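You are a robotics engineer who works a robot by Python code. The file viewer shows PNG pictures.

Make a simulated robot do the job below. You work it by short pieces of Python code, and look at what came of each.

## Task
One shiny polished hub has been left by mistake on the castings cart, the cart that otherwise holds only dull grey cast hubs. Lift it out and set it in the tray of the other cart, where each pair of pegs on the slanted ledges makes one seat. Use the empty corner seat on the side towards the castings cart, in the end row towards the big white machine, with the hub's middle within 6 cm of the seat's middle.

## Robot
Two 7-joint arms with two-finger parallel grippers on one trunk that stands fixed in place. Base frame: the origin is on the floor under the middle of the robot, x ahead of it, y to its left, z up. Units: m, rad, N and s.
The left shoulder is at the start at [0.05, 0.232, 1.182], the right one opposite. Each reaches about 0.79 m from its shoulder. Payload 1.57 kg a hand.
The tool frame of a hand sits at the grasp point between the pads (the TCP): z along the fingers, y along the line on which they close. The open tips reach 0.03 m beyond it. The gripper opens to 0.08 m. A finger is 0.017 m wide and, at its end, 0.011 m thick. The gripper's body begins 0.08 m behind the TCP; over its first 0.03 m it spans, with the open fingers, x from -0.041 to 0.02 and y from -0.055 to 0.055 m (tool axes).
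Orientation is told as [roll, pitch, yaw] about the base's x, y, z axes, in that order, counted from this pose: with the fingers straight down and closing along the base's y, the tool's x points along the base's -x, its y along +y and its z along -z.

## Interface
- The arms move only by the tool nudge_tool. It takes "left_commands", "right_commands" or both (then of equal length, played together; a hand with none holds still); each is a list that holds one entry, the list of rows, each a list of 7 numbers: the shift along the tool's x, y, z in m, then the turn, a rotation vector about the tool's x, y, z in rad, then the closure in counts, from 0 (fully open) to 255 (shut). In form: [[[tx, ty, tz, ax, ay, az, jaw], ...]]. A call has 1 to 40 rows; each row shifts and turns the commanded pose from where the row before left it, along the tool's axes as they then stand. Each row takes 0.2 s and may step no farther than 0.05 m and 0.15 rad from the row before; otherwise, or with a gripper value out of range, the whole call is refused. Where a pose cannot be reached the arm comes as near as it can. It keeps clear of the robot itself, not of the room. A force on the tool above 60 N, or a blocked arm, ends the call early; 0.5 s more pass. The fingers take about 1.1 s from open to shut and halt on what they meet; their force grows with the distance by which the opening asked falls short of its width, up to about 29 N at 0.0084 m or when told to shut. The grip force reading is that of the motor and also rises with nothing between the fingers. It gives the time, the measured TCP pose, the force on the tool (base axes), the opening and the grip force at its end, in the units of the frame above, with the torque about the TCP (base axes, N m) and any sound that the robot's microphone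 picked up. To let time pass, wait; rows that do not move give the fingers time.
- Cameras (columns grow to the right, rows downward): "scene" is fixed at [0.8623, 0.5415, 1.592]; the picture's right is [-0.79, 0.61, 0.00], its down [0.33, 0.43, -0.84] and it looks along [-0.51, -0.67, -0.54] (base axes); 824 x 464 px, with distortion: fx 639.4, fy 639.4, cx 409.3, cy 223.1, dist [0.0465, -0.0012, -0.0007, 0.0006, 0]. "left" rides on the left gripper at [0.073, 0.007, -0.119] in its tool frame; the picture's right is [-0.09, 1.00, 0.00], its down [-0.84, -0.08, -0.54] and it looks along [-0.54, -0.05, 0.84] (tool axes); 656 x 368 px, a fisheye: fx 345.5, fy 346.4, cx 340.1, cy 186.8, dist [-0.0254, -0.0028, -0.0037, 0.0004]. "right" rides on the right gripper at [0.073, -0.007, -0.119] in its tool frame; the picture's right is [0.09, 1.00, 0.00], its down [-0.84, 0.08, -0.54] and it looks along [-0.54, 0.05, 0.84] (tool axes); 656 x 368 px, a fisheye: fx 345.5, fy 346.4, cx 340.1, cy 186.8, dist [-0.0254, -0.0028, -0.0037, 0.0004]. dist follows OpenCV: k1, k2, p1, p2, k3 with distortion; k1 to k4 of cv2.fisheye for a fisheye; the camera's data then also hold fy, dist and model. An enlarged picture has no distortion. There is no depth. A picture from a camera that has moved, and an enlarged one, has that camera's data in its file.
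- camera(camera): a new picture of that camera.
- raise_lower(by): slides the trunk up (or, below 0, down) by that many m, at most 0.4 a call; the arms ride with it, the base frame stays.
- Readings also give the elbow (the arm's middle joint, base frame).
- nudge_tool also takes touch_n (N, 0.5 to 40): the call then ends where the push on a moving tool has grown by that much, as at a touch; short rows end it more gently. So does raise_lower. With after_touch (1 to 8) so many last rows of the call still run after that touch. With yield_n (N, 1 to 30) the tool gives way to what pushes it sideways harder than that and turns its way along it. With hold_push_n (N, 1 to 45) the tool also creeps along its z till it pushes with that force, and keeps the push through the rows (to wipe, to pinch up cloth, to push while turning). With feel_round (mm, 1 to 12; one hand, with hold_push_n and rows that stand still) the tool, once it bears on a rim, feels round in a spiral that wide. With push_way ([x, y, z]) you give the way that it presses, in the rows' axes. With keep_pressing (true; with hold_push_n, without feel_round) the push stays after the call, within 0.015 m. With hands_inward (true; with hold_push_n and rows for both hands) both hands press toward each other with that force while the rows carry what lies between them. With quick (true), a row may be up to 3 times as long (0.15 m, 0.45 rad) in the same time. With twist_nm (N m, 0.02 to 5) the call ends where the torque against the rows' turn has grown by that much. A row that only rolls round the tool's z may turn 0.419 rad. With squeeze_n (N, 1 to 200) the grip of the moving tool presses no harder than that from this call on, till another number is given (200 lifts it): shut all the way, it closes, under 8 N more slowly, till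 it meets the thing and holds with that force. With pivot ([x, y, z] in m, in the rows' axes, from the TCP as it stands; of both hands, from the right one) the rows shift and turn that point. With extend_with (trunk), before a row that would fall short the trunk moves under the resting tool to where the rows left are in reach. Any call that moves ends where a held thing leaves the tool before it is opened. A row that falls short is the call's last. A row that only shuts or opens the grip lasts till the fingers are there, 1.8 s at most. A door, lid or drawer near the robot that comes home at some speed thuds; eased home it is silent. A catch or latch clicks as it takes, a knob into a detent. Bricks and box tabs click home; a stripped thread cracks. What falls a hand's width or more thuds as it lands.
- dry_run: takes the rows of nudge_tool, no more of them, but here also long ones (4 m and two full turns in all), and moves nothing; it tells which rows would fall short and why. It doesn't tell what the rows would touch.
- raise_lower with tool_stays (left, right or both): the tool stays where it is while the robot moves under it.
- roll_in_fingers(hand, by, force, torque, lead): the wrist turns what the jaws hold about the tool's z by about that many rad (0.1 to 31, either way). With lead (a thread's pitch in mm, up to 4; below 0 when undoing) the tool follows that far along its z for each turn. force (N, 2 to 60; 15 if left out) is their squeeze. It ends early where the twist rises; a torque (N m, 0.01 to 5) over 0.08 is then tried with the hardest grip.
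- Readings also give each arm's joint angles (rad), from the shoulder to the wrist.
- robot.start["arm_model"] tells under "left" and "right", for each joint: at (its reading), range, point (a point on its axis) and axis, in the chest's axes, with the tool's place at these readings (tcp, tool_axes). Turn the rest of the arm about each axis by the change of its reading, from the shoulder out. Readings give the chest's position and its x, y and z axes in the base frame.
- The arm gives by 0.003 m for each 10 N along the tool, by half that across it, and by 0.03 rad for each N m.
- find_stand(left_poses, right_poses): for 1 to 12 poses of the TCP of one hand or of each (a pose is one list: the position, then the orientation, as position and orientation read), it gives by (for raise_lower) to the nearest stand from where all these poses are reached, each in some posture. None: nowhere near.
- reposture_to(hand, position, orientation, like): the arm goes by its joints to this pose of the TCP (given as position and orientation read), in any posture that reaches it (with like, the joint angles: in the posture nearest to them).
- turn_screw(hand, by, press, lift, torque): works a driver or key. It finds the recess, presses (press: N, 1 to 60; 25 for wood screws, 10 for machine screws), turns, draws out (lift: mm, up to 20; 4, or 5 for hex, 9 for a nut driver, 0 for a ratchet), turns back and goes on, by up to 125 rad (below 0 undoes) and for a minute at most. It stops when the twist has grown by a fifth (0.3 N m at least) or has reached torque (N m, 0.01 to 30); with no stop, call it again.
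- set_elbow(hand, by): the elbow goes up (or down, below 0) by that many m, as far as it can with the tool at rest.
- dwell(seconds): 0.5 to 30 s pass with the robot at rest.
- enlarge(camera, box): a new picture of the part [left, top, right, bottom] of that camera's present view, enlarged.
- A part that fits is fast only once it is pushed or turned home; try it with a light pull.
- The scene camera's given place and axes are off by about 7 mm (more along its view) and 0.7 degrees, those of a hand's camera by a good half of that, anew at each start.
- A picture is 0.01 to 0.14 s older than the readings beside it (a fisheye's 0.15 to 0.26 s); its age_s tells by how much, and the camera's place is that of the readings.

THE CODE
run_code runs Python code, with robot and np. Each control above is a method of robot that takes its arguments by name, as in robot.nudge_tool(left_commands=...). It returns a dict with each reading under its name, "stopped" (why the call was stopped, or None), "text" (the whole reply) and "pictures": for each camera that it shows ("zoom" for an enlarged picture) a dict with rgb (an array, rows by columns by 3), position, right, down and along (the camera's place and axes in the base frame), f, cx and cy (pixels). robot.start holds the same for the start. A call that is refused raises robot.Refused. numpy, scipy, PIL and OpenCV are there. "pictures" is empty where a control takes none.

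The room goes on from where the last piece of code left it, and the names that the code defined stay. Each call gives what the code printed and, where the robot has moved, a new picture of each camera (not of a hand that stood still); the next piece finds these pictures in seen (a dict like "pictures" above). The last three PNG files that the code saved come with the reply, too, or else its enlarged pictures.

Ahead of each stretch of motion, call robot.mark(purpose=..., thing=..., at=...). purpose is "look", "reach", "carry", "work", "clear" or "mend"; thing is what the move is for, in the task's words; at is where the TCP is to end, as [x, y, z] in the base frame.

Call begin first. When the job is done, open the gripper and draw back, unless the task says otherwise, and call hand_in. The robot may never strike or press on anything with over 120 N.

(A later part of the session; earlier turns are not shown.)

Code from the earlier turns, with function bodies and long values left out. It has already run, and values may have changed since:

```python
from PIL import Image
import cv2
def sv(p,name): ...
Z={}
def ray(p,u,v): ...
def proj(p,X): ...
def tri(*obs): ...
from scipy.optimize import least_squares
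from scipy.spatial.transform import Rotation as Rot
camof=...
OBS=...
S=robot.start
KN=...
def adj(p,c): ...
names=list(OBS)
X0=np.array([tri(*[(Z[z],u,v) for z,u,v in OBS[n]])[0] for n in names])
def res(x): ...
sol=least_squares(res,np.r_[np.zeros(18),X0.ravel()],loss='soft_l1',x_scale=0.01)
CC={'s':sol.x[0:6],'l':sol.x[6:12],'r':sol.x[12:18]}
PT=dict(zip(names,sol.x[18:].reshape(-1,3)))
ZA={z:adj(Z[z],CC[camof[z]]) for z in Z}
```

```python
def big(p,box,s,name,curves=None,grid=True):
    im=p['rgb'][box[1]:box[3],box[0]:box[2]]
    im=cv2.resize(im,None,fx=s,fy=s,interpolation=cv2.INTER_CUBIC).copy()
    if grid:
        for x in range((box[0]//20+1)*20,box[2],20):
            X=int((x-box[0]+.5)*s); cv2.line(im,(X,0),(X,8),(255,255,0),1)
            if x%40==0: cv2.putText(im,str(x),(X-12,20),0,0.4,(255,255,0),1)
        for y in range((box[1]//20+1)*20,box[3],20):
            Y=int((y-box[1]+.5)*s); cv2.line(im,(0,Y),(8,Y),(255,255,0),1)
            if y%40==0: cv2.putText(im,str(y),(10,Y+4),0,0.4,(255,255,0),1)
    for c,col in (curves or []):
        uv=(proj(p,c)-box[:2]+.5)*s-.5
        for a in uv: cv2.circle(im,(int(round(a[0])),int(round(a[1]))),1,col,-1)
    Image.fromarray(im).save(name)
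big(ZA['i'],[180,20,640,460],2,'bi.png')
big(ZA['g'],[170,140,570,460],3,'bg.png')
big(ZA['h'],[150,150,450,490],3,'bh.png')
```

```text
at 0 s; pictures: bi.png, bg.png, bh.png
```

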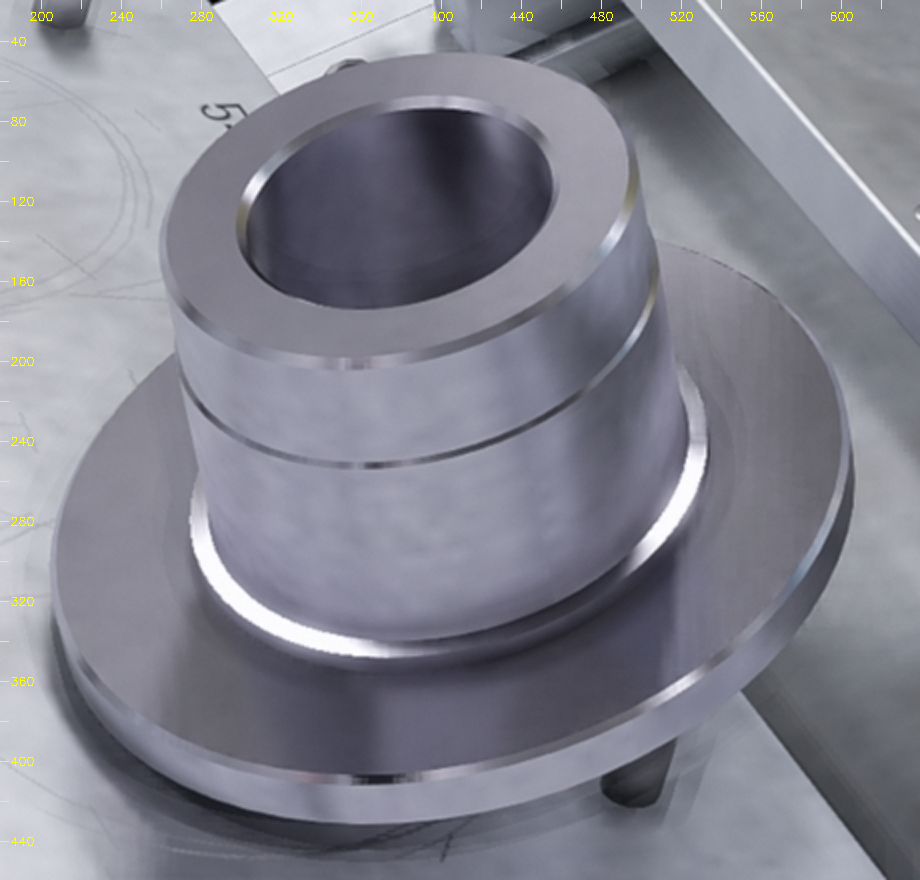

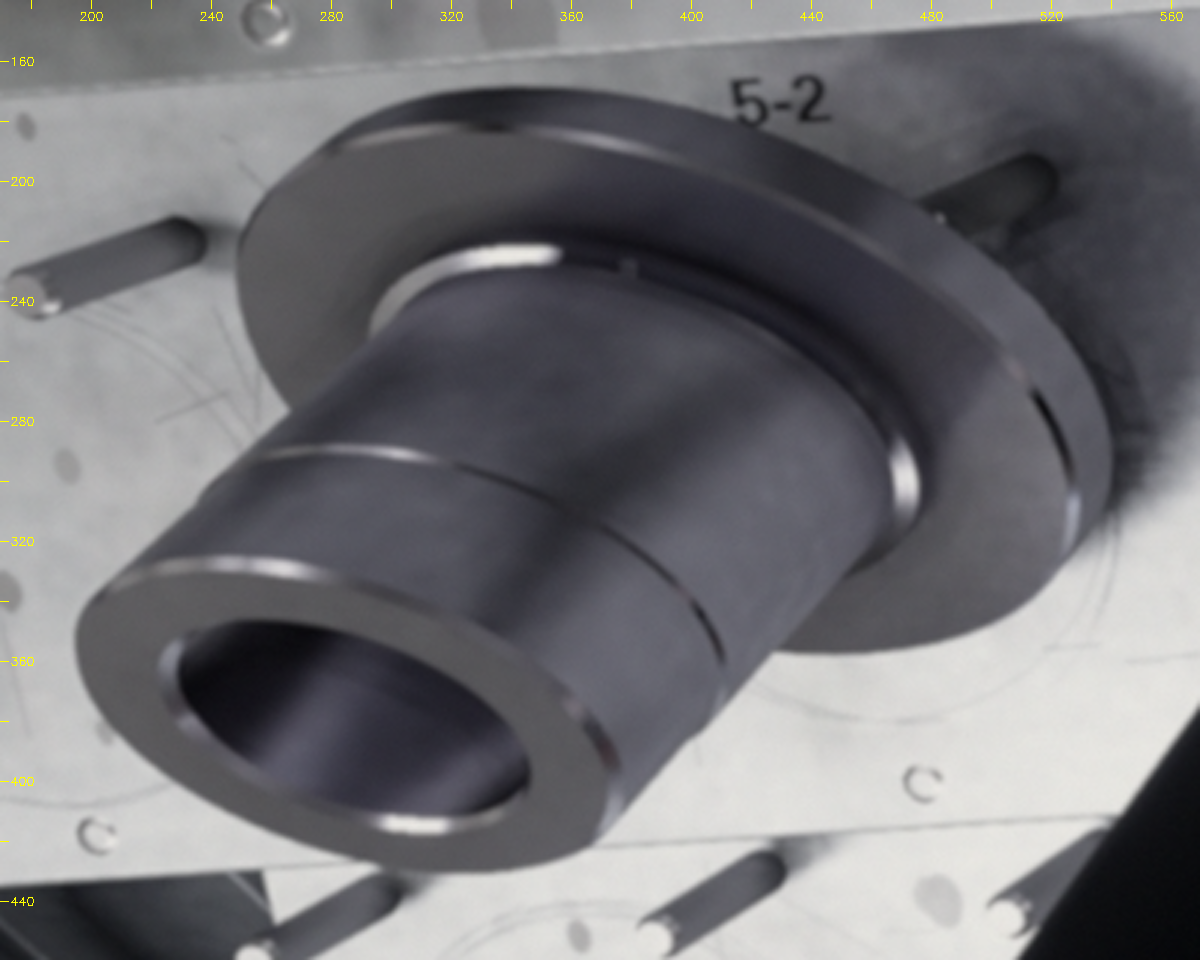

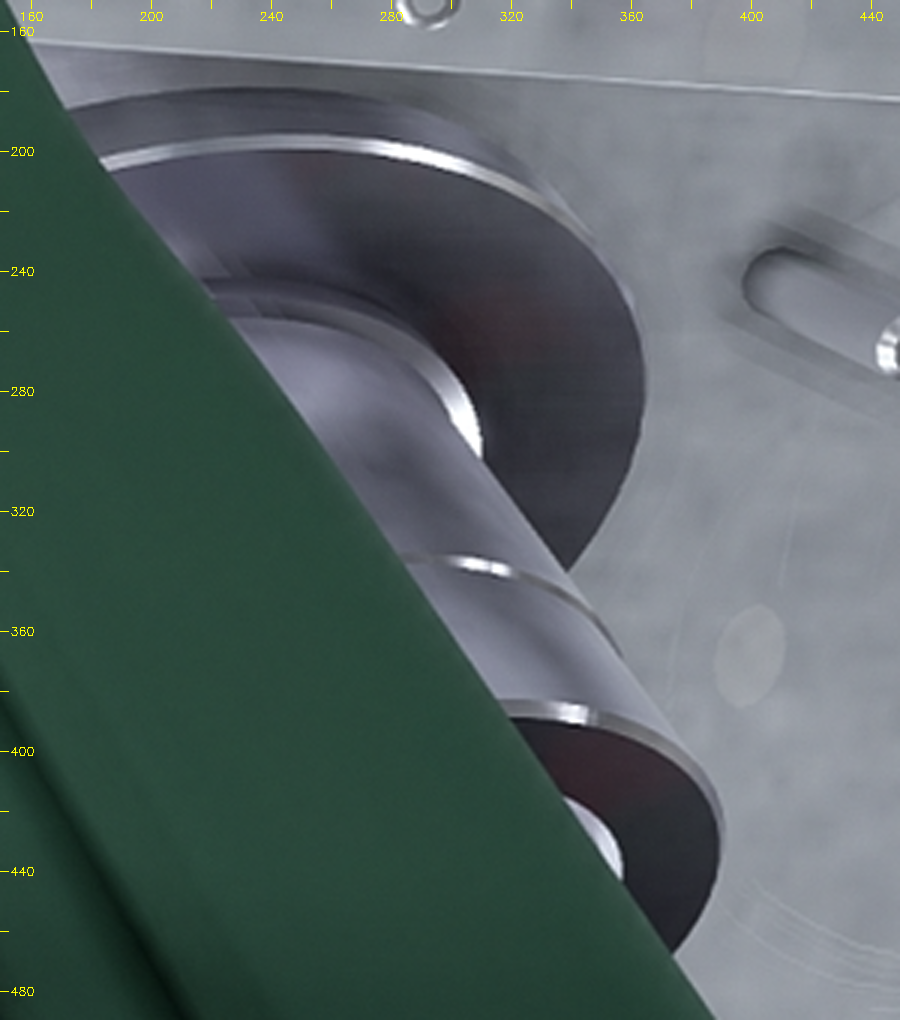

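```python
def cv_(pts,box,s): return [((x+.5)/s-.5+box[0],(y+.5)/s-.5+box[1]) for x,y in pts]
bi=([180,20],2); bg=([170,140],3); bh=([150,150],3)
E={ # circle name: list of (cam, pts)
'top':[('i',cv_([(167,240),(200,160),(280,93),(440,53),(560,75),(628,160),(600,240),(500,318),(350,357),(230,330)],*bi)),
       ('g',cv_([(78,640),(130,585),(260,575),(400,605),(540,690),(607,785),(560,858),(470,872),(300,835),(130,730)],*bg)),
       ('h',cv_([(520,718),(600,727),(680,765),(720,840),(700,915)],*bh))],
'bore':[('i',cv_([(237,230),(270,160),(350,108),(430,96),(520,120),(558,180),(500,268),(370,309),(280,290)],*bi)),
        ('g',cv_([(158,670),(250,619),(400,650),(500,715),(532,775),(430,833),(300,805),(200,745)],*bg))],
'step':[('i',cv_([(195,402),(270,450),(370,466),(480,448),(580,392),(650,300)],*bi)),
        ('g',cv_([(280,455),(370,451),(470,468),(600,524),(700,615)],*bg)),
        ('h',cv_([(420,558),(490,567),(560,594),(610,640)],*bh))],
'fl':[('i',cv_([(57,570),(90,470),(160,372),(700,252),(790,315),(840,440),(800,565),(680,680),(540,745),(370,775),(200,742),(90,660)],*bi)),
      ('g',cv_([(238,270),(345,152),(480,131),(620,148),(800,215),(1000,355),(1066,480),(1040,590),(860,653),(270,385)],*bg)),
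      ('h',cv_([(110,168),(280,149),(430,165),(540,212),(644,380),(610,505)],*bh))],
'flb':[('i',cv_([(120,730),(230,800),(370,824),(520,805),(700,725),(820,600)],*bi)),
       ('g',cv_([(400,108),(520,87),(680,108),(860,178),(1030,300),(1112,460)],*bg)),
       ('h',cv_([(80,106),(260,87),(400,103)],*bh))],
}
def axis(ab): 
    a=np.array([ab[0],ab[1],1.]); return a/np.linalg.norm(a)
def hres(x,E=E,cams=None):
    cams=cams or ZA
    c=x[:3]; a=axis(x[3:5]); r=[]
    par={'top':(0,x[5]),'bore':(0,x[6]),'step':(x[7],x[8]),'fl':(x[9],x[10]),'flb':(x[11],x[12])}
    for k,L in E.items():
        h,R=par[k]; cc=c-a*h
        for z,pts in L:
            for u,v in pts:
                o,d=ray(cams[z],u,v); t=(cc-o)@a/(d@a); r.append((np.linalg.norm(o+t*d-cc)-R)*1000)
    return np.array(r)
hs=least_squares(hres,[0.66,-0.14,0.99,0,0,0.03,0.02,0.017,0.032,0.05,0.052,0.058,0.053],loss='soft_l1',f_scale=0.5,x_scale=0.01)
print(hs.x, np.sqrt(np.mean(hs.fun**2)))
HT=hs.x[:3]; HA=axis(hs.x[3:5]); print('top',HT,'axis',HA,'tilt',np.degrees(np.arccos(HA[2])))
def circ(c,a,R,n=90):
    e1=np.cross(a,[0,1,0]);e1/=np.linalg.norm(e1);e2=np.cross(a,e1);t=np.linspace(0,2*np.pi,n)
    return c+R*(np.outer(np.cos(t),e1)+np.outer(np.sin(t),e2))
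x=hs.x
def hubcurves(T,A): return [(circ(T-A*h,A,R),(255,0,0)) for h,R in [(0,x[5]),(0,x[6]),(x[7],x[8]),(x[9],x[10]),(x[11],x[12])]]
big(ZA['i'],[180,20,640,460],2,'bi.png',hubcurves(HT,HA))
big(ZA['g'],[170,140,570,460],3,'bg.png',hubcurves(HT,HA))
# ledge plane
th=np.radians(25); NL=np.array([-np.sin(th),0,np.cos(th)]); UP=np.array([np.cos(th),0,np.sin(th)])
for n in ['R51','R52','C5','C5low','Q1b','Q5b','Q1','Q5']: print(n,(PT[n]-PT['C5'])@NL,(PT[n]-PT['C5'])@UP)
fb=circ(HT-HA*x[11],HA,x[12]); hgt=(fb-PT['C5'])@NL
print('flange bottom centre',HT-HA*x[11],'height over ledge',hgt.min(),hgt.max(), ((HT-HA*x[11])-PT['C5'])@UP)
for n in ['Triv','Tcorner','TBb','TCb','TA','TB']: print(n,(PT[n]-PT['Tcorner'])@NL,(PT[n]-PT['Tcorner'])@UP)
```

```text
[ 0.6537 -0.1356  0.99   -0.0098  0.0023  0.0312  0.022   0.0189  0.0326  0.055   0.0551  0.0631  0.0563] 0.5193152481379766
top [ 0.6537 -0.1356  0.99  ] axis [-0.0098  0.0023  0.9999] tilt 0.5786665322669202
R51 -0.00015273743499863492 -0.007225626725248667
R52 -0.00038001029252235016 -0.007816817813009856
C5 0.0 0.0
C5low -0.00034101219337724165 -0.133544342439952
Q1b 0.0007643137058726421 -0.10591558970366438
Q5b 0.0007342405575387138 -0.10622042997592102
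Q1 0.022214450403377453 -0.10572369484982222
Q5 0.021007772651872973 -0.10654930751794227
flange bottom centre [ 0.6543 -0.1357  0.9268] height over ledge 0.0015181767613322943 0.04805042480401003 -0.08859034845414734
Triv 0.0006243672939729581 -0.007446240381970981
Tcorner 0.0 0.0
TBb 0.002868995629590655 -0.10616413696622348
TCb 0.002270571555952475 -0.10622548652745137
TA 0.020566185746318005 -0.10623767532751724
TB 0.02004678281510801 -0.10646909796523792
at 0 s; pictures: bi.png, bg.png
```

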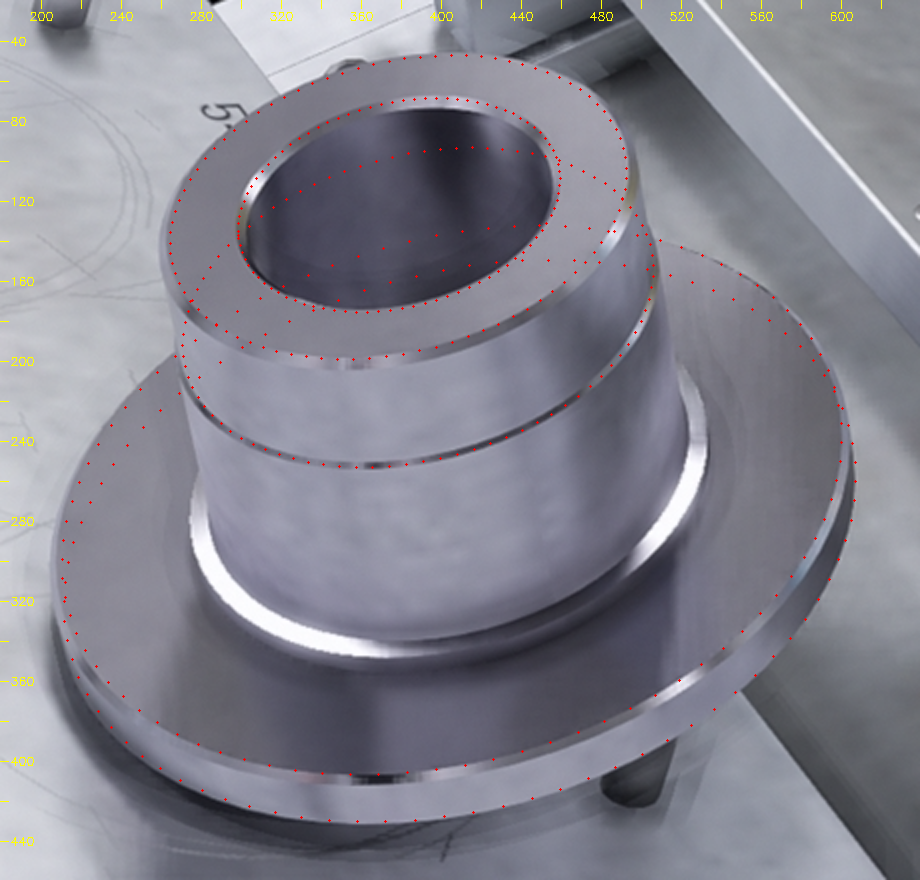

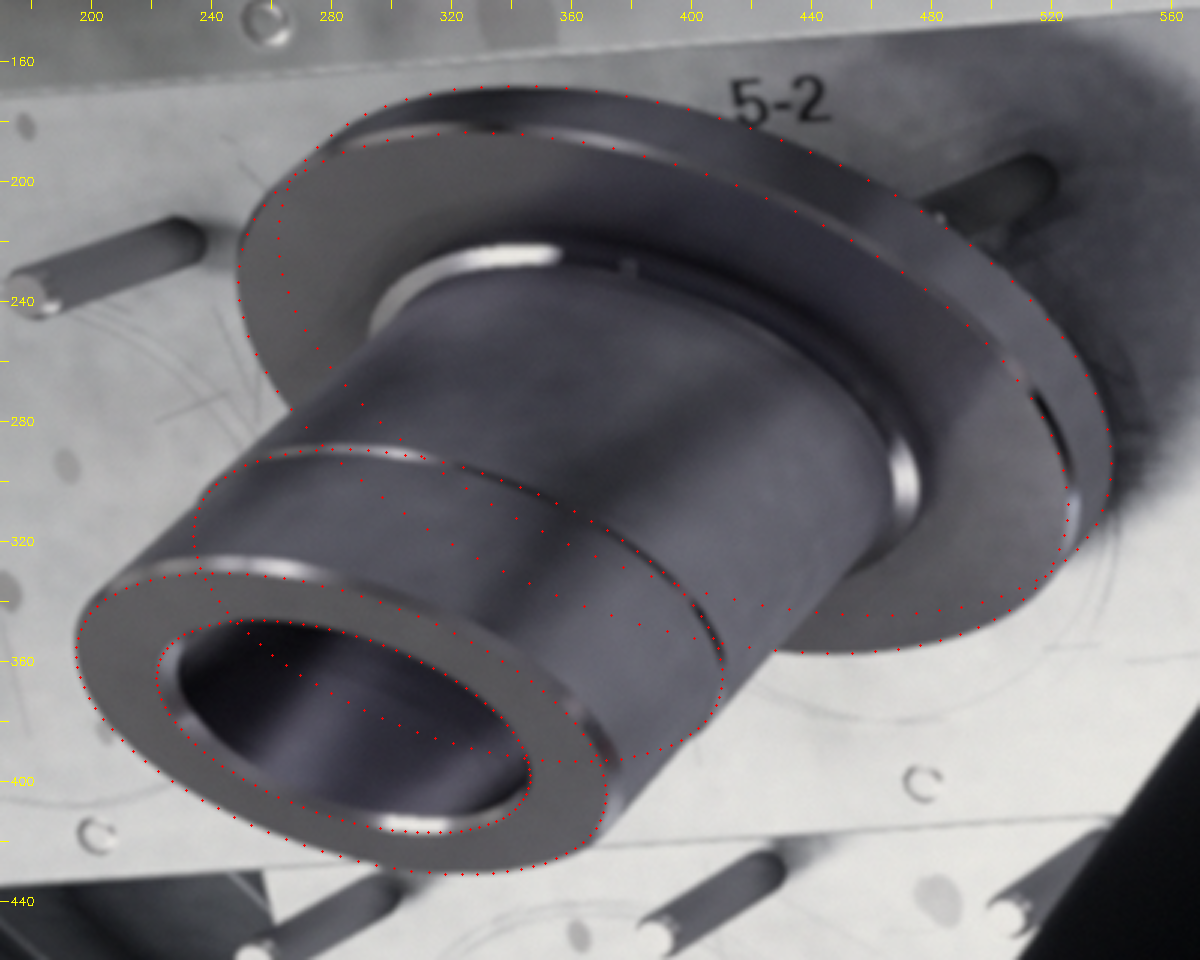

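```python
for nm,cam,box in [('p','left',[15,310,85,368]),('q','right',[545,295,610,360]),('r','left',[60,320,130,368])]:
    r=robot.enlarge(camera=cam,box=box)
    p=r['pictures']['zoom']; Z[nm]=p; camof[nm]=cam[0]; ZA[nm]=adj(p,CC[cam[0]])
    print({a:(b if a!='rgb' else b.shape) for a,b in p.items()})
    sv(p,f'z_{nm}.png')
```

```text
{'position': array([0.3184, 0.3363, 1.2664]), 'right': array([ 0.091 ,  0.9959, -0.0021]), 'down': array([ 0.8377, -0.0754,  0.5409]), 'along': array([ 0.5385, -0.051 , -0.8411]), 'f': 394.3, 'cx': 845.4, 'cy': -189.7, 'age_s': 0.204, 'rgb': (656, 656, 3)}
{'position': array([ 0.3174, -0.4376,  1.2609]), 'right': array([-0.0919,  0.9958,  0.0007]), 'down': array([0.8371, 0.0769, 0.5416]), 'along': array([ 0.5393,  0.0504, -0.8407]), 'f': 1383.9, 'cx': -988.2, 'cy': -458.3, 'age_s': 0.203, 'rgb': (656, 656, 3)}
{'position': array([0.3184, 0.3363, 1.2664]), 'right': array([ 0.091 ,  0.9959, -0.0021]), 'down': array([ 0.8377, -0.0754,  0.5409]), 'along': array([ 0.5385, -0.051 , -0.8411]), 'f': 1215.5, 'cx': 1575.7, 'cy': -471.5, 'age_s': 0.204, 'rgb': (656, 656, 3)}
at 0 s; pictures: z_p.png, z_q.png, z_r.png
```

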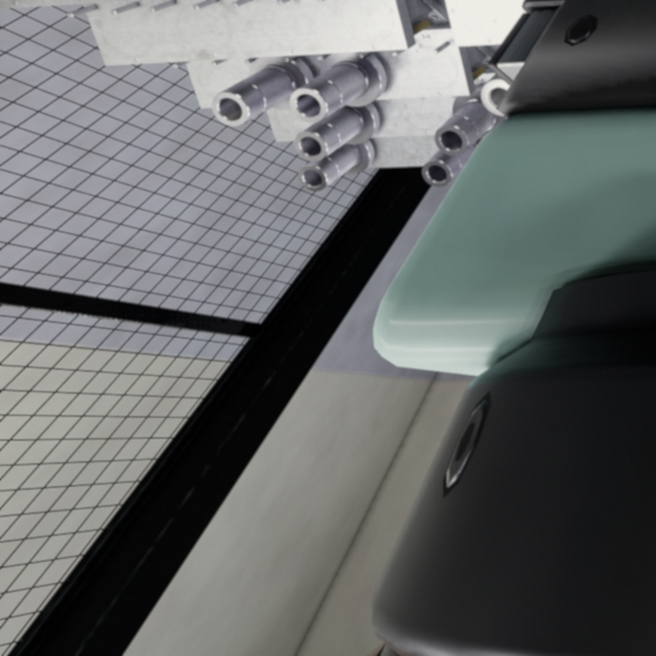

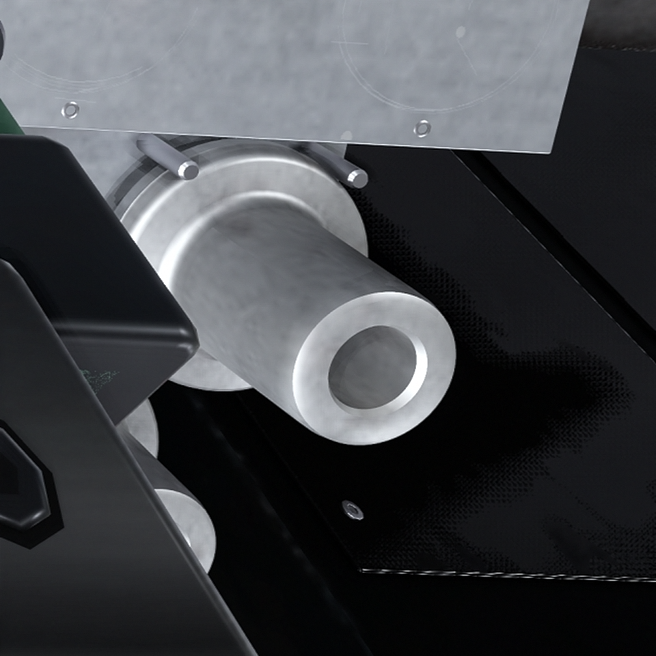

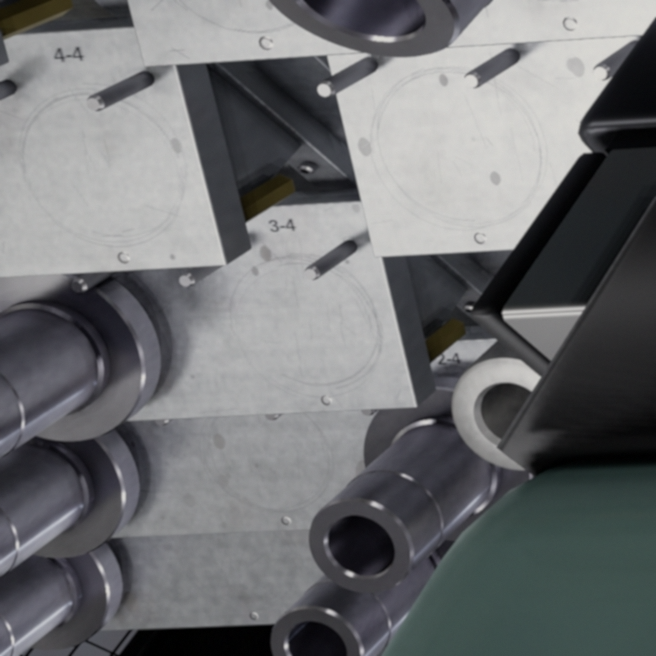

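```python
for nm,cam,box in [('s','scene',[400,0,824,240]),('t','left',[500,200,656,368]),('u','scene',[0,0,420,240])]:
    r=robot.enlarge(camera=cam,box=box)
    p=r['pictures']['zoom']; Z[nm]=p; camof[nm]=cam[0]; ZA[nm]=adj(p,CC[cam[0]])
    sv(p,f'z_{nm}.png')
```

```text
at 0 s; pictures: z_s.png, z_t.png, z_u.png
```

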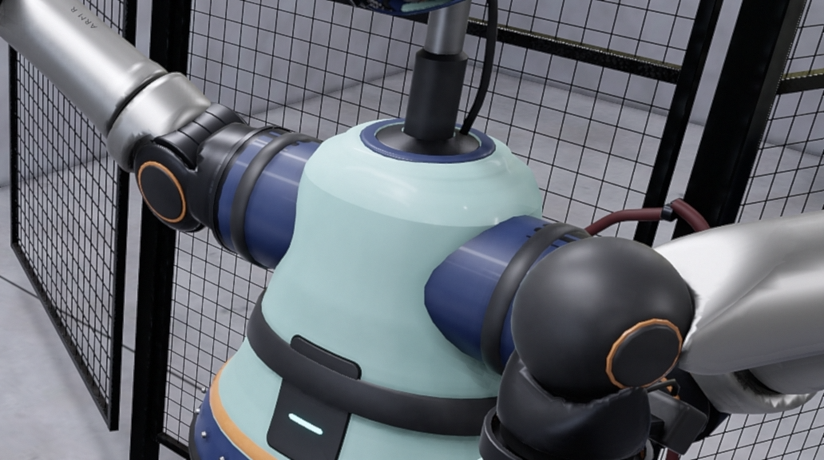

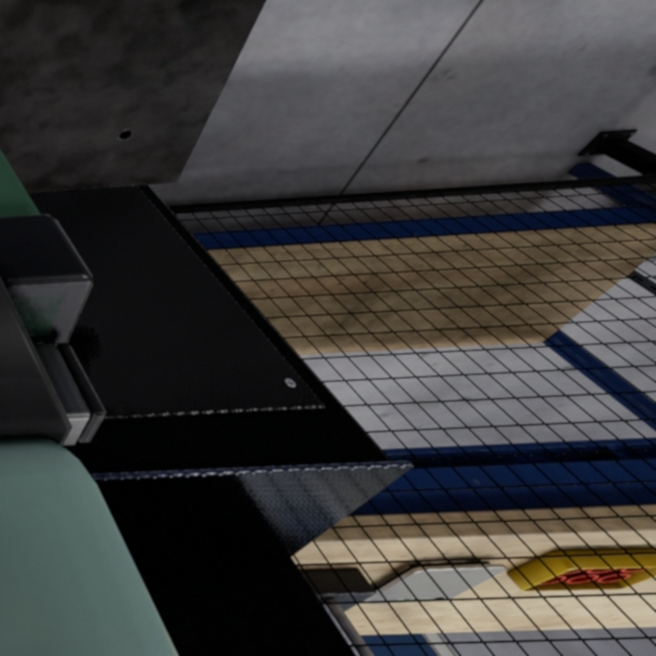

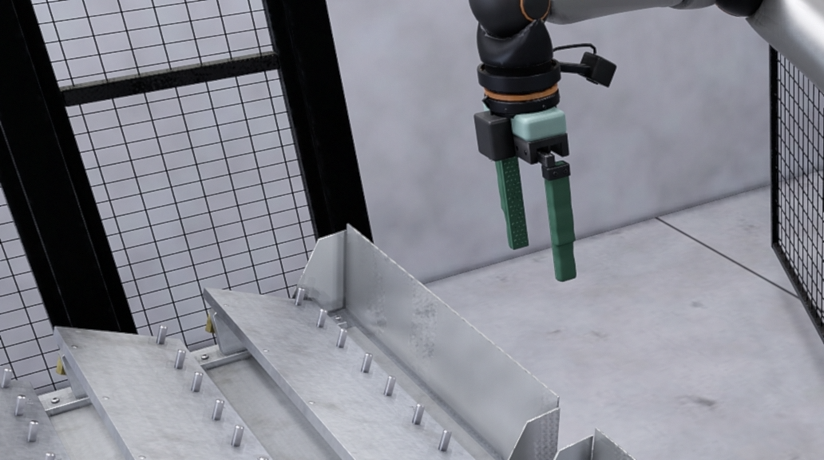

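```python
print('wall corner',tri((ZA['d'],598,67),(ZA['e'],582,205)))
print('side plate top',tri((ZA['d'],536,114),(ZA['e'],578,325)))
print('side plate top rear',tri((ZA['d'],601,88),(ZA['e'],592,205)))
R0=np.diag([-1.,1,-1])
def Rof(o): return Rot.from_euler('xyz',o).as_matrix()@R0
def eul(R): return Rot.from_matrix(R@R0.T).as_euler('xyz')
def rows_from(p,R,poses,jaw):
    rows=[]
    for i,(q,Q) in enumerate(poses):
        j=jaw[i] if hasattr(jaw,'__len__') else jaw
        rows.append([float(a) for a in list(R.T@(q-p))+list(Rot.from_matrix(R.T@Q).as_rotvec())]+[int(j)])
        p,R=q,Q
    return rows
def bez(ctrl,t):
    P=[np.array(c,float) for c in ctrl]
    while len(P)>1: P=[(1-t)*a+t*b for a,b in zip(P[:-1],P[1:])]
    return P[0]
def path(ctrl,Ra,Rb,n,rot=(0,1)):
    ts=np.linspace(0,1,400); pts=np.array([bez(ctrl,t) for t in ts]); L=np.r_[0,np.cumsum(np.linalg.norm(np.diff(pts,axis=0),axis=1))]
    rv=Rot.from_matrix(Ra.T@Rb).as_rotvec(); out=[]
    for i in range(1,n+1):
        s=0.5-0.5*np.cos(np.pi*i/n); s=0.75*s+0.25*i/n
        t=np.interp(s*L[-1],L,ts); w=np.clip((s-rot[0])/(rot[1]-rot[0]),0,1)
        out.append((bez(ctrl,t),Ra@Rot.from_rotvec(rv*w).as_matrix()))
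    return out
def cur(r): return np.array(r['right_position']),Rof(r['right_orientation'])
def show(r):
    for k in ['stopped','clock','right_position','right_orientation','right_force','right_moment','right_opening','right_grip_force','right_joint angles','right_elbow','chest position']: print(k,r.get(k))
p0,Rc=cur(S)
PHI=np.radians(15)
RG=Rof([0,-PHI,0]); 
CON=HT-HA*0.033                     # middle of the pads' contact on the barrel
PG=CON-RG[:,2]*0.014
PRE=PG-RG[:,2]*0.085
print('grasp',PG,'pre',PRE,'tips',PG+RG[:,2]*0.03)
SEAT=np.array([PT['Tcorner'][0],-0.477,PT['Tcorner'][2]])+UP*(-0.1062+0.0473)
Rt=Rot.from_euler('y',-th).as_matrix(); print(Rt@[0,0,1],NL)
RP=Rt@RG; PP=SEAT+NL*0.063+Rt@(PG-HT)
print('seat',SEAT,'place',PP,eul(RP),'camera',PP+RP@[0.073,-0.007,-0.119])
poses=[(PRE,RG),(PG,RG),(PG+[-0.01,0,0.06],RG),(PP+NL*0.06,RP),(PP,RP)]
d=robot.dry_run(right_commands=[rows_from(p0,Rc,poses,0)]); print(d['text'])
print(robot.find_stand(right_poses=[list(q)+list(eul(Q)) for q,Q in poses])['text'])
```

```text
wall corner (array([ 0.3957, -0.4155,  0.9733]), [0.0005, 0.0005])
side plate top (array([ 0.4342, -0.4112,  0.9632]), [0.0004, 0.0004])
side plate top rear (array([ 0.3977, -0.4117,  0.9638]), [0.0001, 0.0001])
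grasp [ 0.6504 -0.1357  0.9705] pre [ 0.6284 -0.1357  1.0526] tips [ 0.6582 -0.1357  0.9415]
[-0.4226  0.      0.9063] [-0.4226  0.      0.9063]
seat [ 0.5282 -0.477   0.9169] place [ 0.5068 -0.4771  0.955 ] [ 0.     -0.6981  0.    ] camera [ 0.3744 -0.4841  0.9992]
right hand would fall short: row 1, 2, 3, 4 (row 1: joint 1, 2 at its end (1 is at the shoulder); short by 0.104 m and 0.07 rad; another posture of the arm reaches the last pose; with extend_with the robot looks for a place from which the rows are in reach)
by: None
at 0 s; pictures: scene
```

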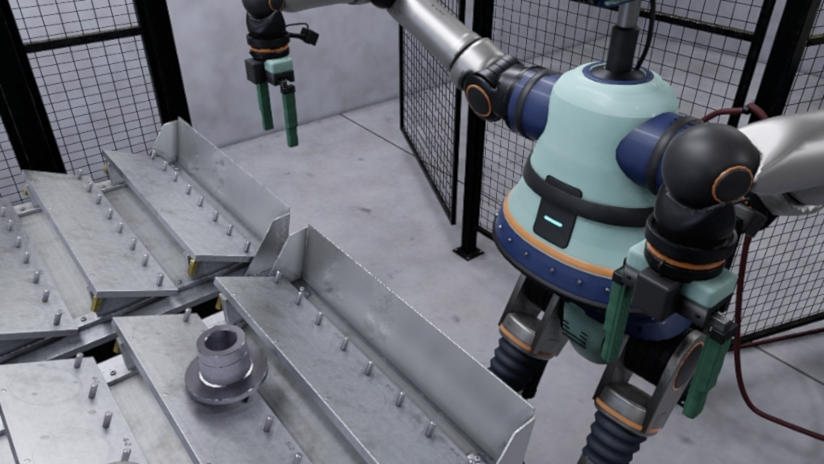

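```python
AM=S['arm_model']
def fk(q,side='right',dz=0,full=False):
    m=AM[side]; R=np.eye(3); t=np.zeros(3); pts=[];axs=[]
    for i in range(7):
        a=np.array(m['axis'][i]);a/=np.linalg.norm(a); p=np.array(m['point'][i])
        pts.append(R@p+t); axs.append(R@a)
        Ri=Rot.from_rotvec(a*(q[i]-m['at'][i])).as_matrix()
        t=R@(p-Ri@p)+t; R=R@Ri
    c=np.array([0,0,1.1812+dz]); P=R@np.array(m['tcp'])+t+c; Q=R@np.array(m['tool_axes']).T
    if full: return P,Q,np.array(pts)+c,np.array(axs)
    return P,Q
def ik(P,Q,q0,side='right',dz=0,w=1e-3,marg=0.02):
    rg=np.array(AM[side]['range'])
    def f(q):
        p,R=fk(q,side,dz); return np.r_[(p-P),0.3*Rot.from_matrix(R@Q.T).as_rotvec(),w*(q-q0)]
    s=least_squares(f,np.clip(q0,rg[:,0]+marg+1e-4,rg[:,1]-marg-1e-4),bounds=(rg[:,0]+marg,rg[:,1]-marg))
    return s.x,np.linalg.norm(s.fun[:3]),np.linalg.norm(s.fun[3:6])/0.3
q0=np.array(S['right_joint angles']); print(fk(q0))
rng=np.random.default_rng(0); rg=np.array(AM['right']['range'])
for side in ['right','left']:
  for dz in [-0.2,-0.1,0,0.09]:
    for phi in [15,25,35]:
        Rg=Rof([0,-np.radians(phi),0]); pg=CON-Rg[:,2]*0.014
        q,e,er=ik(pg,Rg,np.array(S[side+'_joint angles']),side,dz)
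        print(side,dz,phi,np.round(q,2),round(e,4),round(er,3))
```

```text
(array([ 0.3899, -0.4302,  1.1403]), array([[-1.    , -0.001 ,  0.0015],
       [-0.001 ,  1.    ,  0.    ],
       [-0.0015,  0.    , -1.    ]]))
right -0.2 15 [-1.13  2.55  1.42  1.32 -1.43  1.37 -2.43] 0.0827 0.189
right -0.2 25 [-1.13  2.55  1.41  1.38 -1.55  1.28 -2.35] 0.063 0.141
right -0.2 35 [-1.13  2.55  1.39  1.46 -1.69  1.19 -2.25] 0.045 0.097
right -0.1 15 [-1.13  2.55  1.17  1.41 -1.38  1.13 -2.38] 0.0792 0.168
right -0.1 25 [-1.13  2.55  1.15  1.48 -1.54  1.03 -2.26] 0.0617 0.124
right -0.1 35 [-1.13  2.55  1.13  1.56 -1.74  0.95 -2.1 ] 0.0469 0.088
right 0 15 [-1.13  2.55  0.93  1.51 -1.38  0.88 -2.32] 0.096 0.174
right 0 25 [-1.13  2.55  0.91  1.58 -1.59  0.78 -2.15] 0.082 0.134
right 0 35 [-1.13  2.55  0.88  1.65 -1.86  0.7  -1.91] 0.0719 0.106
right 0.09 15 [-1.13  2.55  0.75  1.6  -1.43  0.66 -2.25] 0.1295 0.189
right 0.09 25 [-1.13  2.55  0.72  1.65 -1.69  0.58 -2.02] 0.1195 0.151
right 0.09 35 [-1.13  2.55  0.69  1.71 -2.04  0.53 -1.71] 0.1136 0.127
left -0.2 15 [-1.13  2.55  1.44  1.69 -1.47  1.05 -2.05] 0.2305 0.47
left -0.2 25 [-1.13  2.55  1.43  1.74 -1.63  1.   -1.99] 0.2201 0.432
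left -0.2 35 [-1.13  2.55  1.41  1.79 -1.8   0.96 -1.91] 0.2112 0.399
left -0.1 15 [-1.13  2.55  1.27  1.75 -1.5   0.91 -2.01] 0.2353 0.437
left -0.1 25 [-1.13  2.55  1.26  1.79 -1.68  0.87 -1.91] 0.2267 0.402
left -0.1 35 [-1.13  2.55  1.24  1.84 -1.87  0.83 -1.8 ] 0.2201 0.374
left 0 15 [-1.13  2.55  1.1   1.8  -1.55  0.77 -1.96] 0.2552 0.415
left 0 25 [-1.13  2.55  1.09  1.85 -1.75  0.73 -1.83] 0.2487 0.383
left 0 35 [-1.13  2.55  1.07  1.89 -1.97  0.71 -1.69] 0.2442 0.36
left 0.09 15 [-1.13  2.55  0.96  1.85 -1.61  0.65 -1.9 ] 0.2859 0.401
left 0.09 25 [-1.13  2.55  0.95  1.88 -1.84  0.62 -1.75] 0.281 0.371
left 0.09 35 [-1.13  2.55  0.93  1.92 -2.08  0.61 -1.59] 0.2782 0.353
at 0 s; pictures: none, as the robot has not moved
```

```python
import time
t0=time.time()
def allsol(P,Q,dz=0,n=25,side='right'):
    out=[]
    for i in range(n):
        qs=rng.uniform(rg[:,0],rg[:,1]); q,e,er=ik(P,Q,qs,side,dz,w=1e-4)
        if e<0.001 and er<0.005: out.append(q)
    return out
for phi in [15,25]:
    Rg=Rof([0,-np.radians(phi),0]); pg=CON-Rg[:,2]*0.014
    print('phi',phi)
    for q in sorted(allsol(pg,Rg),key=lambda q:q[2]): print(np.round(q,2),np.round(fk(q,full=True)[2][3],3))
print('place')
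for q in sorted(allsol(PP,RP),key=lambda q:q[2]): print(np.round(q,2),np.round(fk(q,full=True)[2][3],3))
print(time.time()-t0)
for q,Q in poses: print(robot.find_stand(right_poses=[list(q)+list(eul(Q))])['text'])
```

```text
phi 15
[ 1.83  0.07 -2.41  0.74  2.26 -1.04  0.48] [ 0.339 -0.239  1.242]
[ 1.68  0.17 -1.92  0.74 -1.4   1.21 -2.57] [ 0.342 -0.263  1.206]
[ 1.56  0.19 -1.58  0.74 -1.71  1.33 -2.57] [ 0.343 -0.268  1.178]
[ 1.45  0.17 -1.27  0.74 -1.99  1.44 -2.6 ] [ 0.342 -0.264  1.152]
[ 1.33  0.11 -0.89  0.74  0.79 -1.56  0.46] [ 0.339 -0.249  1.122]
[ 1.31  0.09 -0.81  0.74  0.72 -1.58  0.44] [ 0.338 -0.244  1.117]
[ 1.29  0.07 -0.74  0.74  0.65 -1.6   0.41] [ 0.337 -0.239  1.112]
[ 1.25  0.02 -0.58  0.74  0.49 -1.63  0.36] [ 0.335 -0.228  1.104]
[ 1.2  -0.08 -0.29  0.74  0.19 -1.67  0.25] [ 0.33  -0.203  1.093]
[ 1.19 -0.13 -0.16  0.74  0.05 -1.68  0.2 ] [ 0.328 -0.191  1.091]
phi 25
[ 1.83  0.25 -2.18  1.07  1.74 -0.92  0.82] [ 0.333 -0.289  1.243]
[ 1.73  0.3  -1.97  1.07  1.56 -1.02  0.83] [ 0.334 -0.301  1.219]
[ 1.72  0.3  -1.95  1.07 -1.6   1.03 -2.31] [ 0.334 -0.302  1.217]
[ 1.68  0.32 -1.87  1.07 -1.67  1.07 -2.32] [ 0.335 -0.306  1.207]
[ 1.65  0.32 -1.81  1.07  1.42 -1.1   0.82] [ 0.335 -0.308  1.199]
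[ 1.64  0.33 -1.78  1.07  1.4  -1.12  0.82] [ 0.335 -0.308  1.196]
[ 1.5   0.34 -1.51  1.07  1.19 -1.25  0.78] [ 0.334 -0.311  1.161]
[ 1.09  0.11 -0.59  1.07  0.42 -1.59  0.45] [ 0.319 -0.253  1.06 ]
place
[ 1.98  1.46 -2.24  1.71 -1.82  0.64 -2.75] [ 0.1   -0.523  1.189]
[ 1.63  1.48 -1.85  1.71  1.3  -0.68  0.38] [ 0.097 -0.523  1.178]
[ 1.51  1.48 -1.72  1.71  1.29 -0.69  0.37] [ 0.096 -0.524  1.175]
[ 0.88  1.47 -1.04  1.71 -1.88  0.75 -2.8 ] [ 0.093 -0.523  1.159]
[-0.63  2.29 -0.2   1.71  0.51  0.02  1.77] [ 0.178 -0.456  1.325]
[-0.63  2.29 -0.19  1.71 -2.83 -0.02 -1.18] [ 0.177 -0.457  1.324]
[-0.62  2.26 -0.17  1.71  2.15 -0.03  0.1 ] [ 0.172 -0.462  1.32 ]
[-0.61  2.25 -0.17  1.71  2.03 -0.04  0.21] [ 0.171 -0.464  1.319]
[ 0.19  1.    0.09  1.71  0.97 -1.22  0.08] [ 0.099 -0.48   1.03 ]
[ 0.23  0.84  0.21  1.71  0.86 -1.35 -0.03] [ 0.113 -0.454  0.997]
[ 0.23  0.83  0.21  1.71  0.86 -1.35 -0.03] [ 0.114 -0.453  0.996]
[ 0.24  0.79  0.23  1.71  0.83 -1.38 -0.06] [ 0.118 -0.446  0.989]
[ 0.24  0.79  0.24  1.71  0.83 -1.39 -0.06] [ 0.118 -0.445  0.988]
[ 0.48  0.32  0.58  1.71  0.39 -1.69 -0.49] [ 0.193 -0.335  0.944]
[ 0.53  0.26  0.64  1.71 -2.83  1.72  2.57] [ 0.205 -0.319  0.946]
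[ 0.75  0.03  0.89  1.71 -0.02 -1.77 -0.89] [ 0.259 -0.256  0.974]
[ 1.02 -0.13  1.19  1.71  2.79  1.71  1.92] [ 0.305 -0.212  1.034]
[ 1.46 -0.19  1.67  1.71  2.4   1.47  1.53] [ 0.341 -0.195  1.148]
[ 1.95 -0.01  2.2   1.71  2.04  1.04  1.2 ] [ 0.328 -0.246  1.279]
22.60466766357422
by: 0.0
by: None
by: 0.0
by: 0.0
by: 0.0
at 0 s; pictures: scene
```

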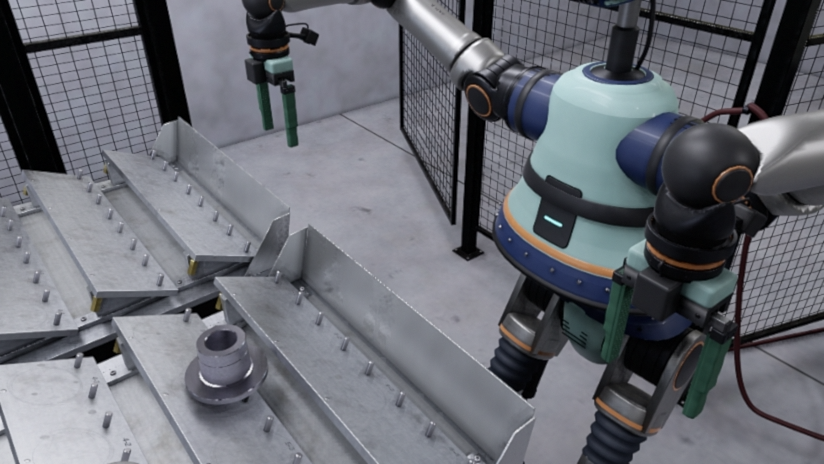

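```python
for phi in [15,16,18,20,22,25]:
    for yaw in [0,10]:
        Rg=Rof([0,-np.radians(phi),np.radians(yaw)]); pg=CON-Rg[:,2]*0.014
        print(phi,yaw,robot.find_stand(right_poses=[list(pg)+list(eul(Rg))])['text'])
PRE2=PG-RG[:,2]*0.125
qp,e,er=ik(PRE2,RG,np.array([1.56,0.19,-1.58,0.74,-1.71,1.33,-2.57])); print(PRE2,qp,e,er)
for s in np.linspace(0,1,11):
    P,Q,pts,_=fk(q0+(qp-q0)*s,full=True); print(round(s,1),P,np.round(np.degrees(eul(Q))),pts[3],pts[5])
cam=np.array(S['pictures']['right']['position'])
big(ZA['j'],[280,0,620,240],3,'bj.png',[(np.array([cam+np.array(S['pictures']['right'][k])*s for k in ['right','down','along'] for s in np.linspace(-0.02,0.02,9)]),(255,0,0))])
```

```text
15 0 by: None
15 10 by: None
16 0 by: 0.0
16 10 by: 0.0
18 0 by: 0.0
18 10 by: 0.0
20 0 by: 0.0
20 10 by: 0.0
22 0 by: 0.0
22 10 by: 0.0
25 0 by: 0.0
25 10 by: 0.0
[ 0.6181 -0.1357  1.0912] [ 1.7655  0.2801 -1.5232  0.94   -1.64    1.5562 -2.4827] 2.6945903871042536e-06 3.490694134561764e-06
0.0 [ 0.3899 -0.4302  1.1403] [ 0. -0.  0.] [ 0.1098 -0.4823  1.3259] [ 0.3896 -0.4302  1.3503]
0.1 [ 0.3763 -0.4872  1.1203] [  7.  -3. -13.] [ 0.0768 -0.5076  1.2837] [ 0.359  -0.5105  1.3283]
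0.2 [ 0.3712 -0.5168  1.0797] [ 15.  -3. -22.] [ 0.0633 -0.5225  1.2322] [ 0.3414 -0.565   1.282 ]
0.3 [ 0.3826 -0.5158  1.0304] [ 23.   1. -28.] [ 0.0714 -0.5265  1.1798] [ 0.3467 -0.5888  1.224 ]
0.4 [ 0.4113 -0.4861  0.9858] [ 28.   4. -29.] [ 0.0996 -0.5193  1.135 ] [ 0.3765 -0.5803  1.1702]
0.5 [ 0.4518 -0.4336  0.9567] [ 31.   7. -26.] [ 0.1434 -0.5015  1.1051] [ 0.4247 -0.542   1.1345]
0.6 [ 0.4958 -0.3673  0.948 ] [ 32.   8. -21.] [ 0.1957 -0.4739  1.095 ] [ 0.4797 -0.4793  1.125 ]
0.7 [ 0.5362 -0.2971  0.9595] [ 29.   6. -15.] [ 0.2481 -0.4376  1.1063] [ 0.5289 -0.3995  1.1427]
0.8 [ 0.5698 -0.2318  0.9882] [ 22.   2. -10.] [ 0.2926 -0.3944  1.1373] [ 0.562  -0.3109  1.1825]
0.9 [ 0.5968 -0.1774  1.0318] [12. -5. -5.] [ 0.3223 -0.346   1.1835] [ 0.5738 -0.221   1.2359]
1.0 [ 0.6181 -0.1357  1.0912] [ -0. -15.   0.] [ 0.3329 -0.2943  1.238 ] [ 0.5637 -0.1356  1.2941]
at 0 s; pictures: scene, bj.png
```

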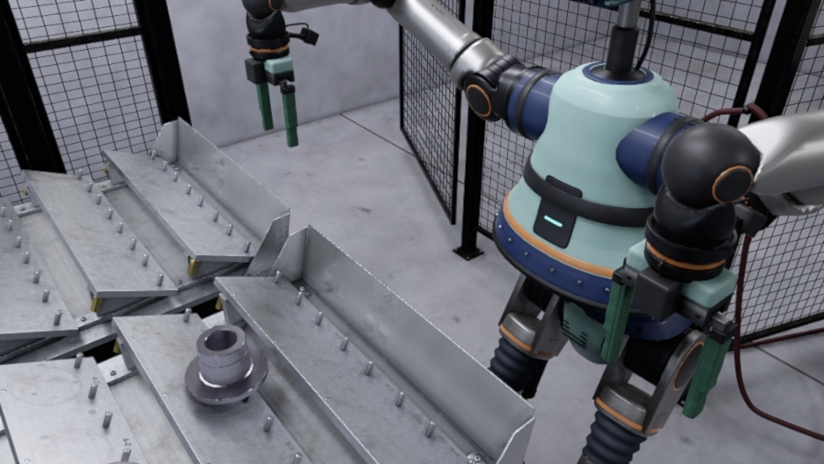

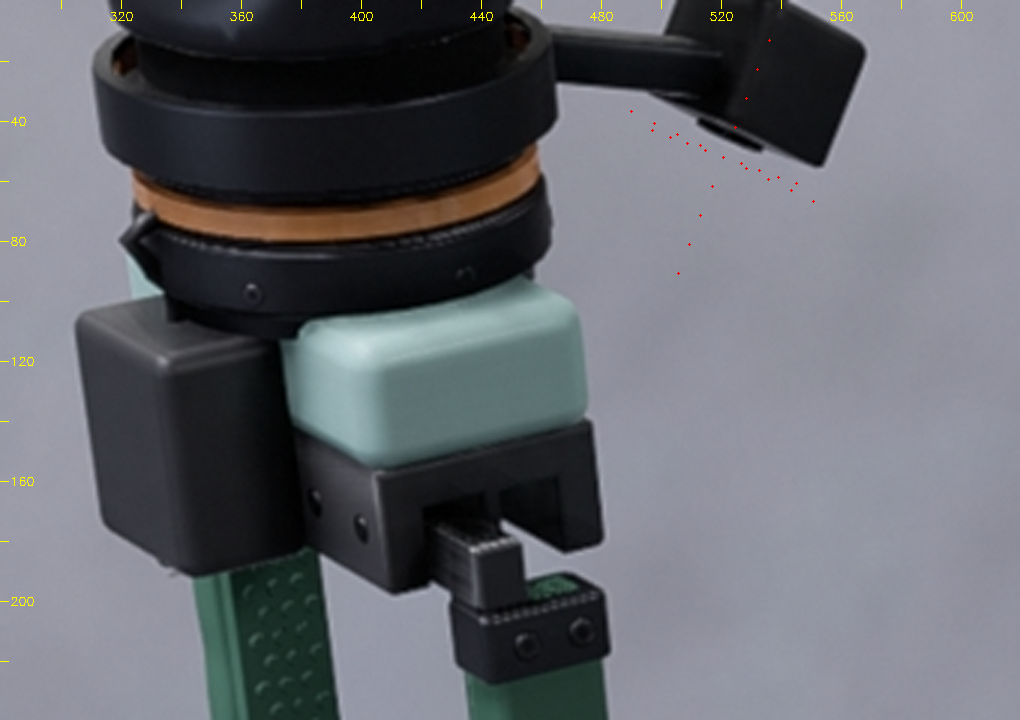

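```python
PHI=np.radians(18); RG=Rof([0,-PHI,0]); PG=CON-RG[:,2]*0.014
PRE2=PG-RG[:,2]*0.125
qp,e,er=ik(PRE2,RG,np.array([1.7,0.3,-1.55,0.95,-1.64,1.5,-2.48])); print(PRE2,qp)
robot.mark(purpose="reach",thing="shiny polished hub",at=[float(a) for a in PG])
try:
    r=robot.reposture_to(hand='right',position=[float(a) for a in PRE2],orientation=[0,float(-PHI),0],like=[float(a) for a in qp])
    print(r['text'])
except robot.Refused as ex:
    print('refused',ex)
```

```text
[ 0.6111 -0.1357  1.0892] [ 1.7674  0.3454 -1.5379  1.0856 -1.6654  1.5132 -2.4004]
clock: 5.0
left_position: [0.3916, 0.3286, 1.1495]
left_orientation: [0.001, 0.0, 0.0]
left_force: [-0.5, -0.7, 0.6]
left_moment: [-0.01, 0.03, 0.02]
left_opening: 0.0801
left_grip_force: 0.1
left_joint angles: [-0.321, 2.302, 0.494, 1.765, -0.883, 1.506, -2.67]
left_elbow: [0.1304, 0.4434, 1.3647]
right_position: [0.6108, -0.1359, 1.0902]
right_orientation: [-0.002, -0.318, 0.002]
right_force: [-0.2, 0.5, 0.1]
right_moment: [-0.01, -0.04, 0.0]
right_opening: 0.0801
right_grip_force: 0.0
right_joint angles: [1.784, 0.342, -1.553, 1.08, -1.649, 1.511, -2.403]
right_elbow: [0.3271, -0.3109, 1.2364]
trunk travel left (down, up): [-0.35, 0.093]
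chest position: [0.0004, 0.0007, 1.1768]
chest axes: [[1.0, 0.0, 0.0], [0.0, 1.0, -0.0001], [0.0, 0.0001, 1.0]]
at 5 s; pictures: scene, right
```

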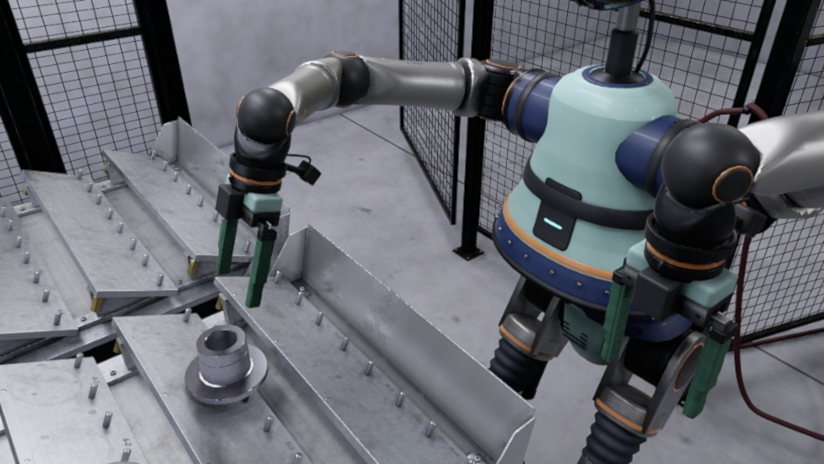

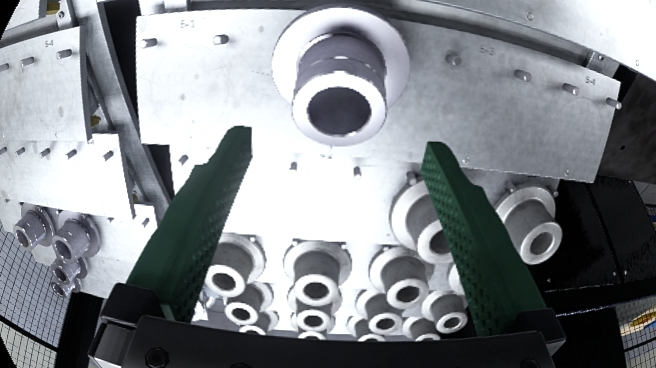

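```python
rA=r
z=robot.enlarge(camera='right',box=[255,0,425,160])['pictures']['zoom']; Z['v']=z
# carry the mount correction along with the hand
Rs=Rof(S['right_orientation'])
def adjr(p,rd):
    Rn=Rof(rd['right_orientation']); T=Rn@Rs.T
    return adj(p,np.r_[T@CC['r'][:3],T@CC['r'][3:]])
ZA['v']=adjr(z,rA)
big(ZA['v'],[0,0,656,656],2,'bv.png',hubcurves(HT,HA)+[(np.array([PT['R52'],PT['Q5'],PT['R51']]),(0,255,0))])
z2=robot.enlarge(camera='right',box=[180,160,580,350])['pictures']['zoom']; sv(z2,'cast.png')
p1,R1=cur(rA)
RP=Rt@RG; PP=SEAT+NL*0.063+Rt@(PG-HT)
poses=[(PG,RG),(PG+[-0.01,0,0.06],RG),(PP+NL*0.06,RP),(PP,RP),(PP-RP[:,2]*0.1,RP)]
print(robot.dry_run(right_commands=[rows_from(p1,R1,poses,0)])['text'])
```

```text
every row is in reach
at 5 s; pictures: scene, bv.png, cast.png
```

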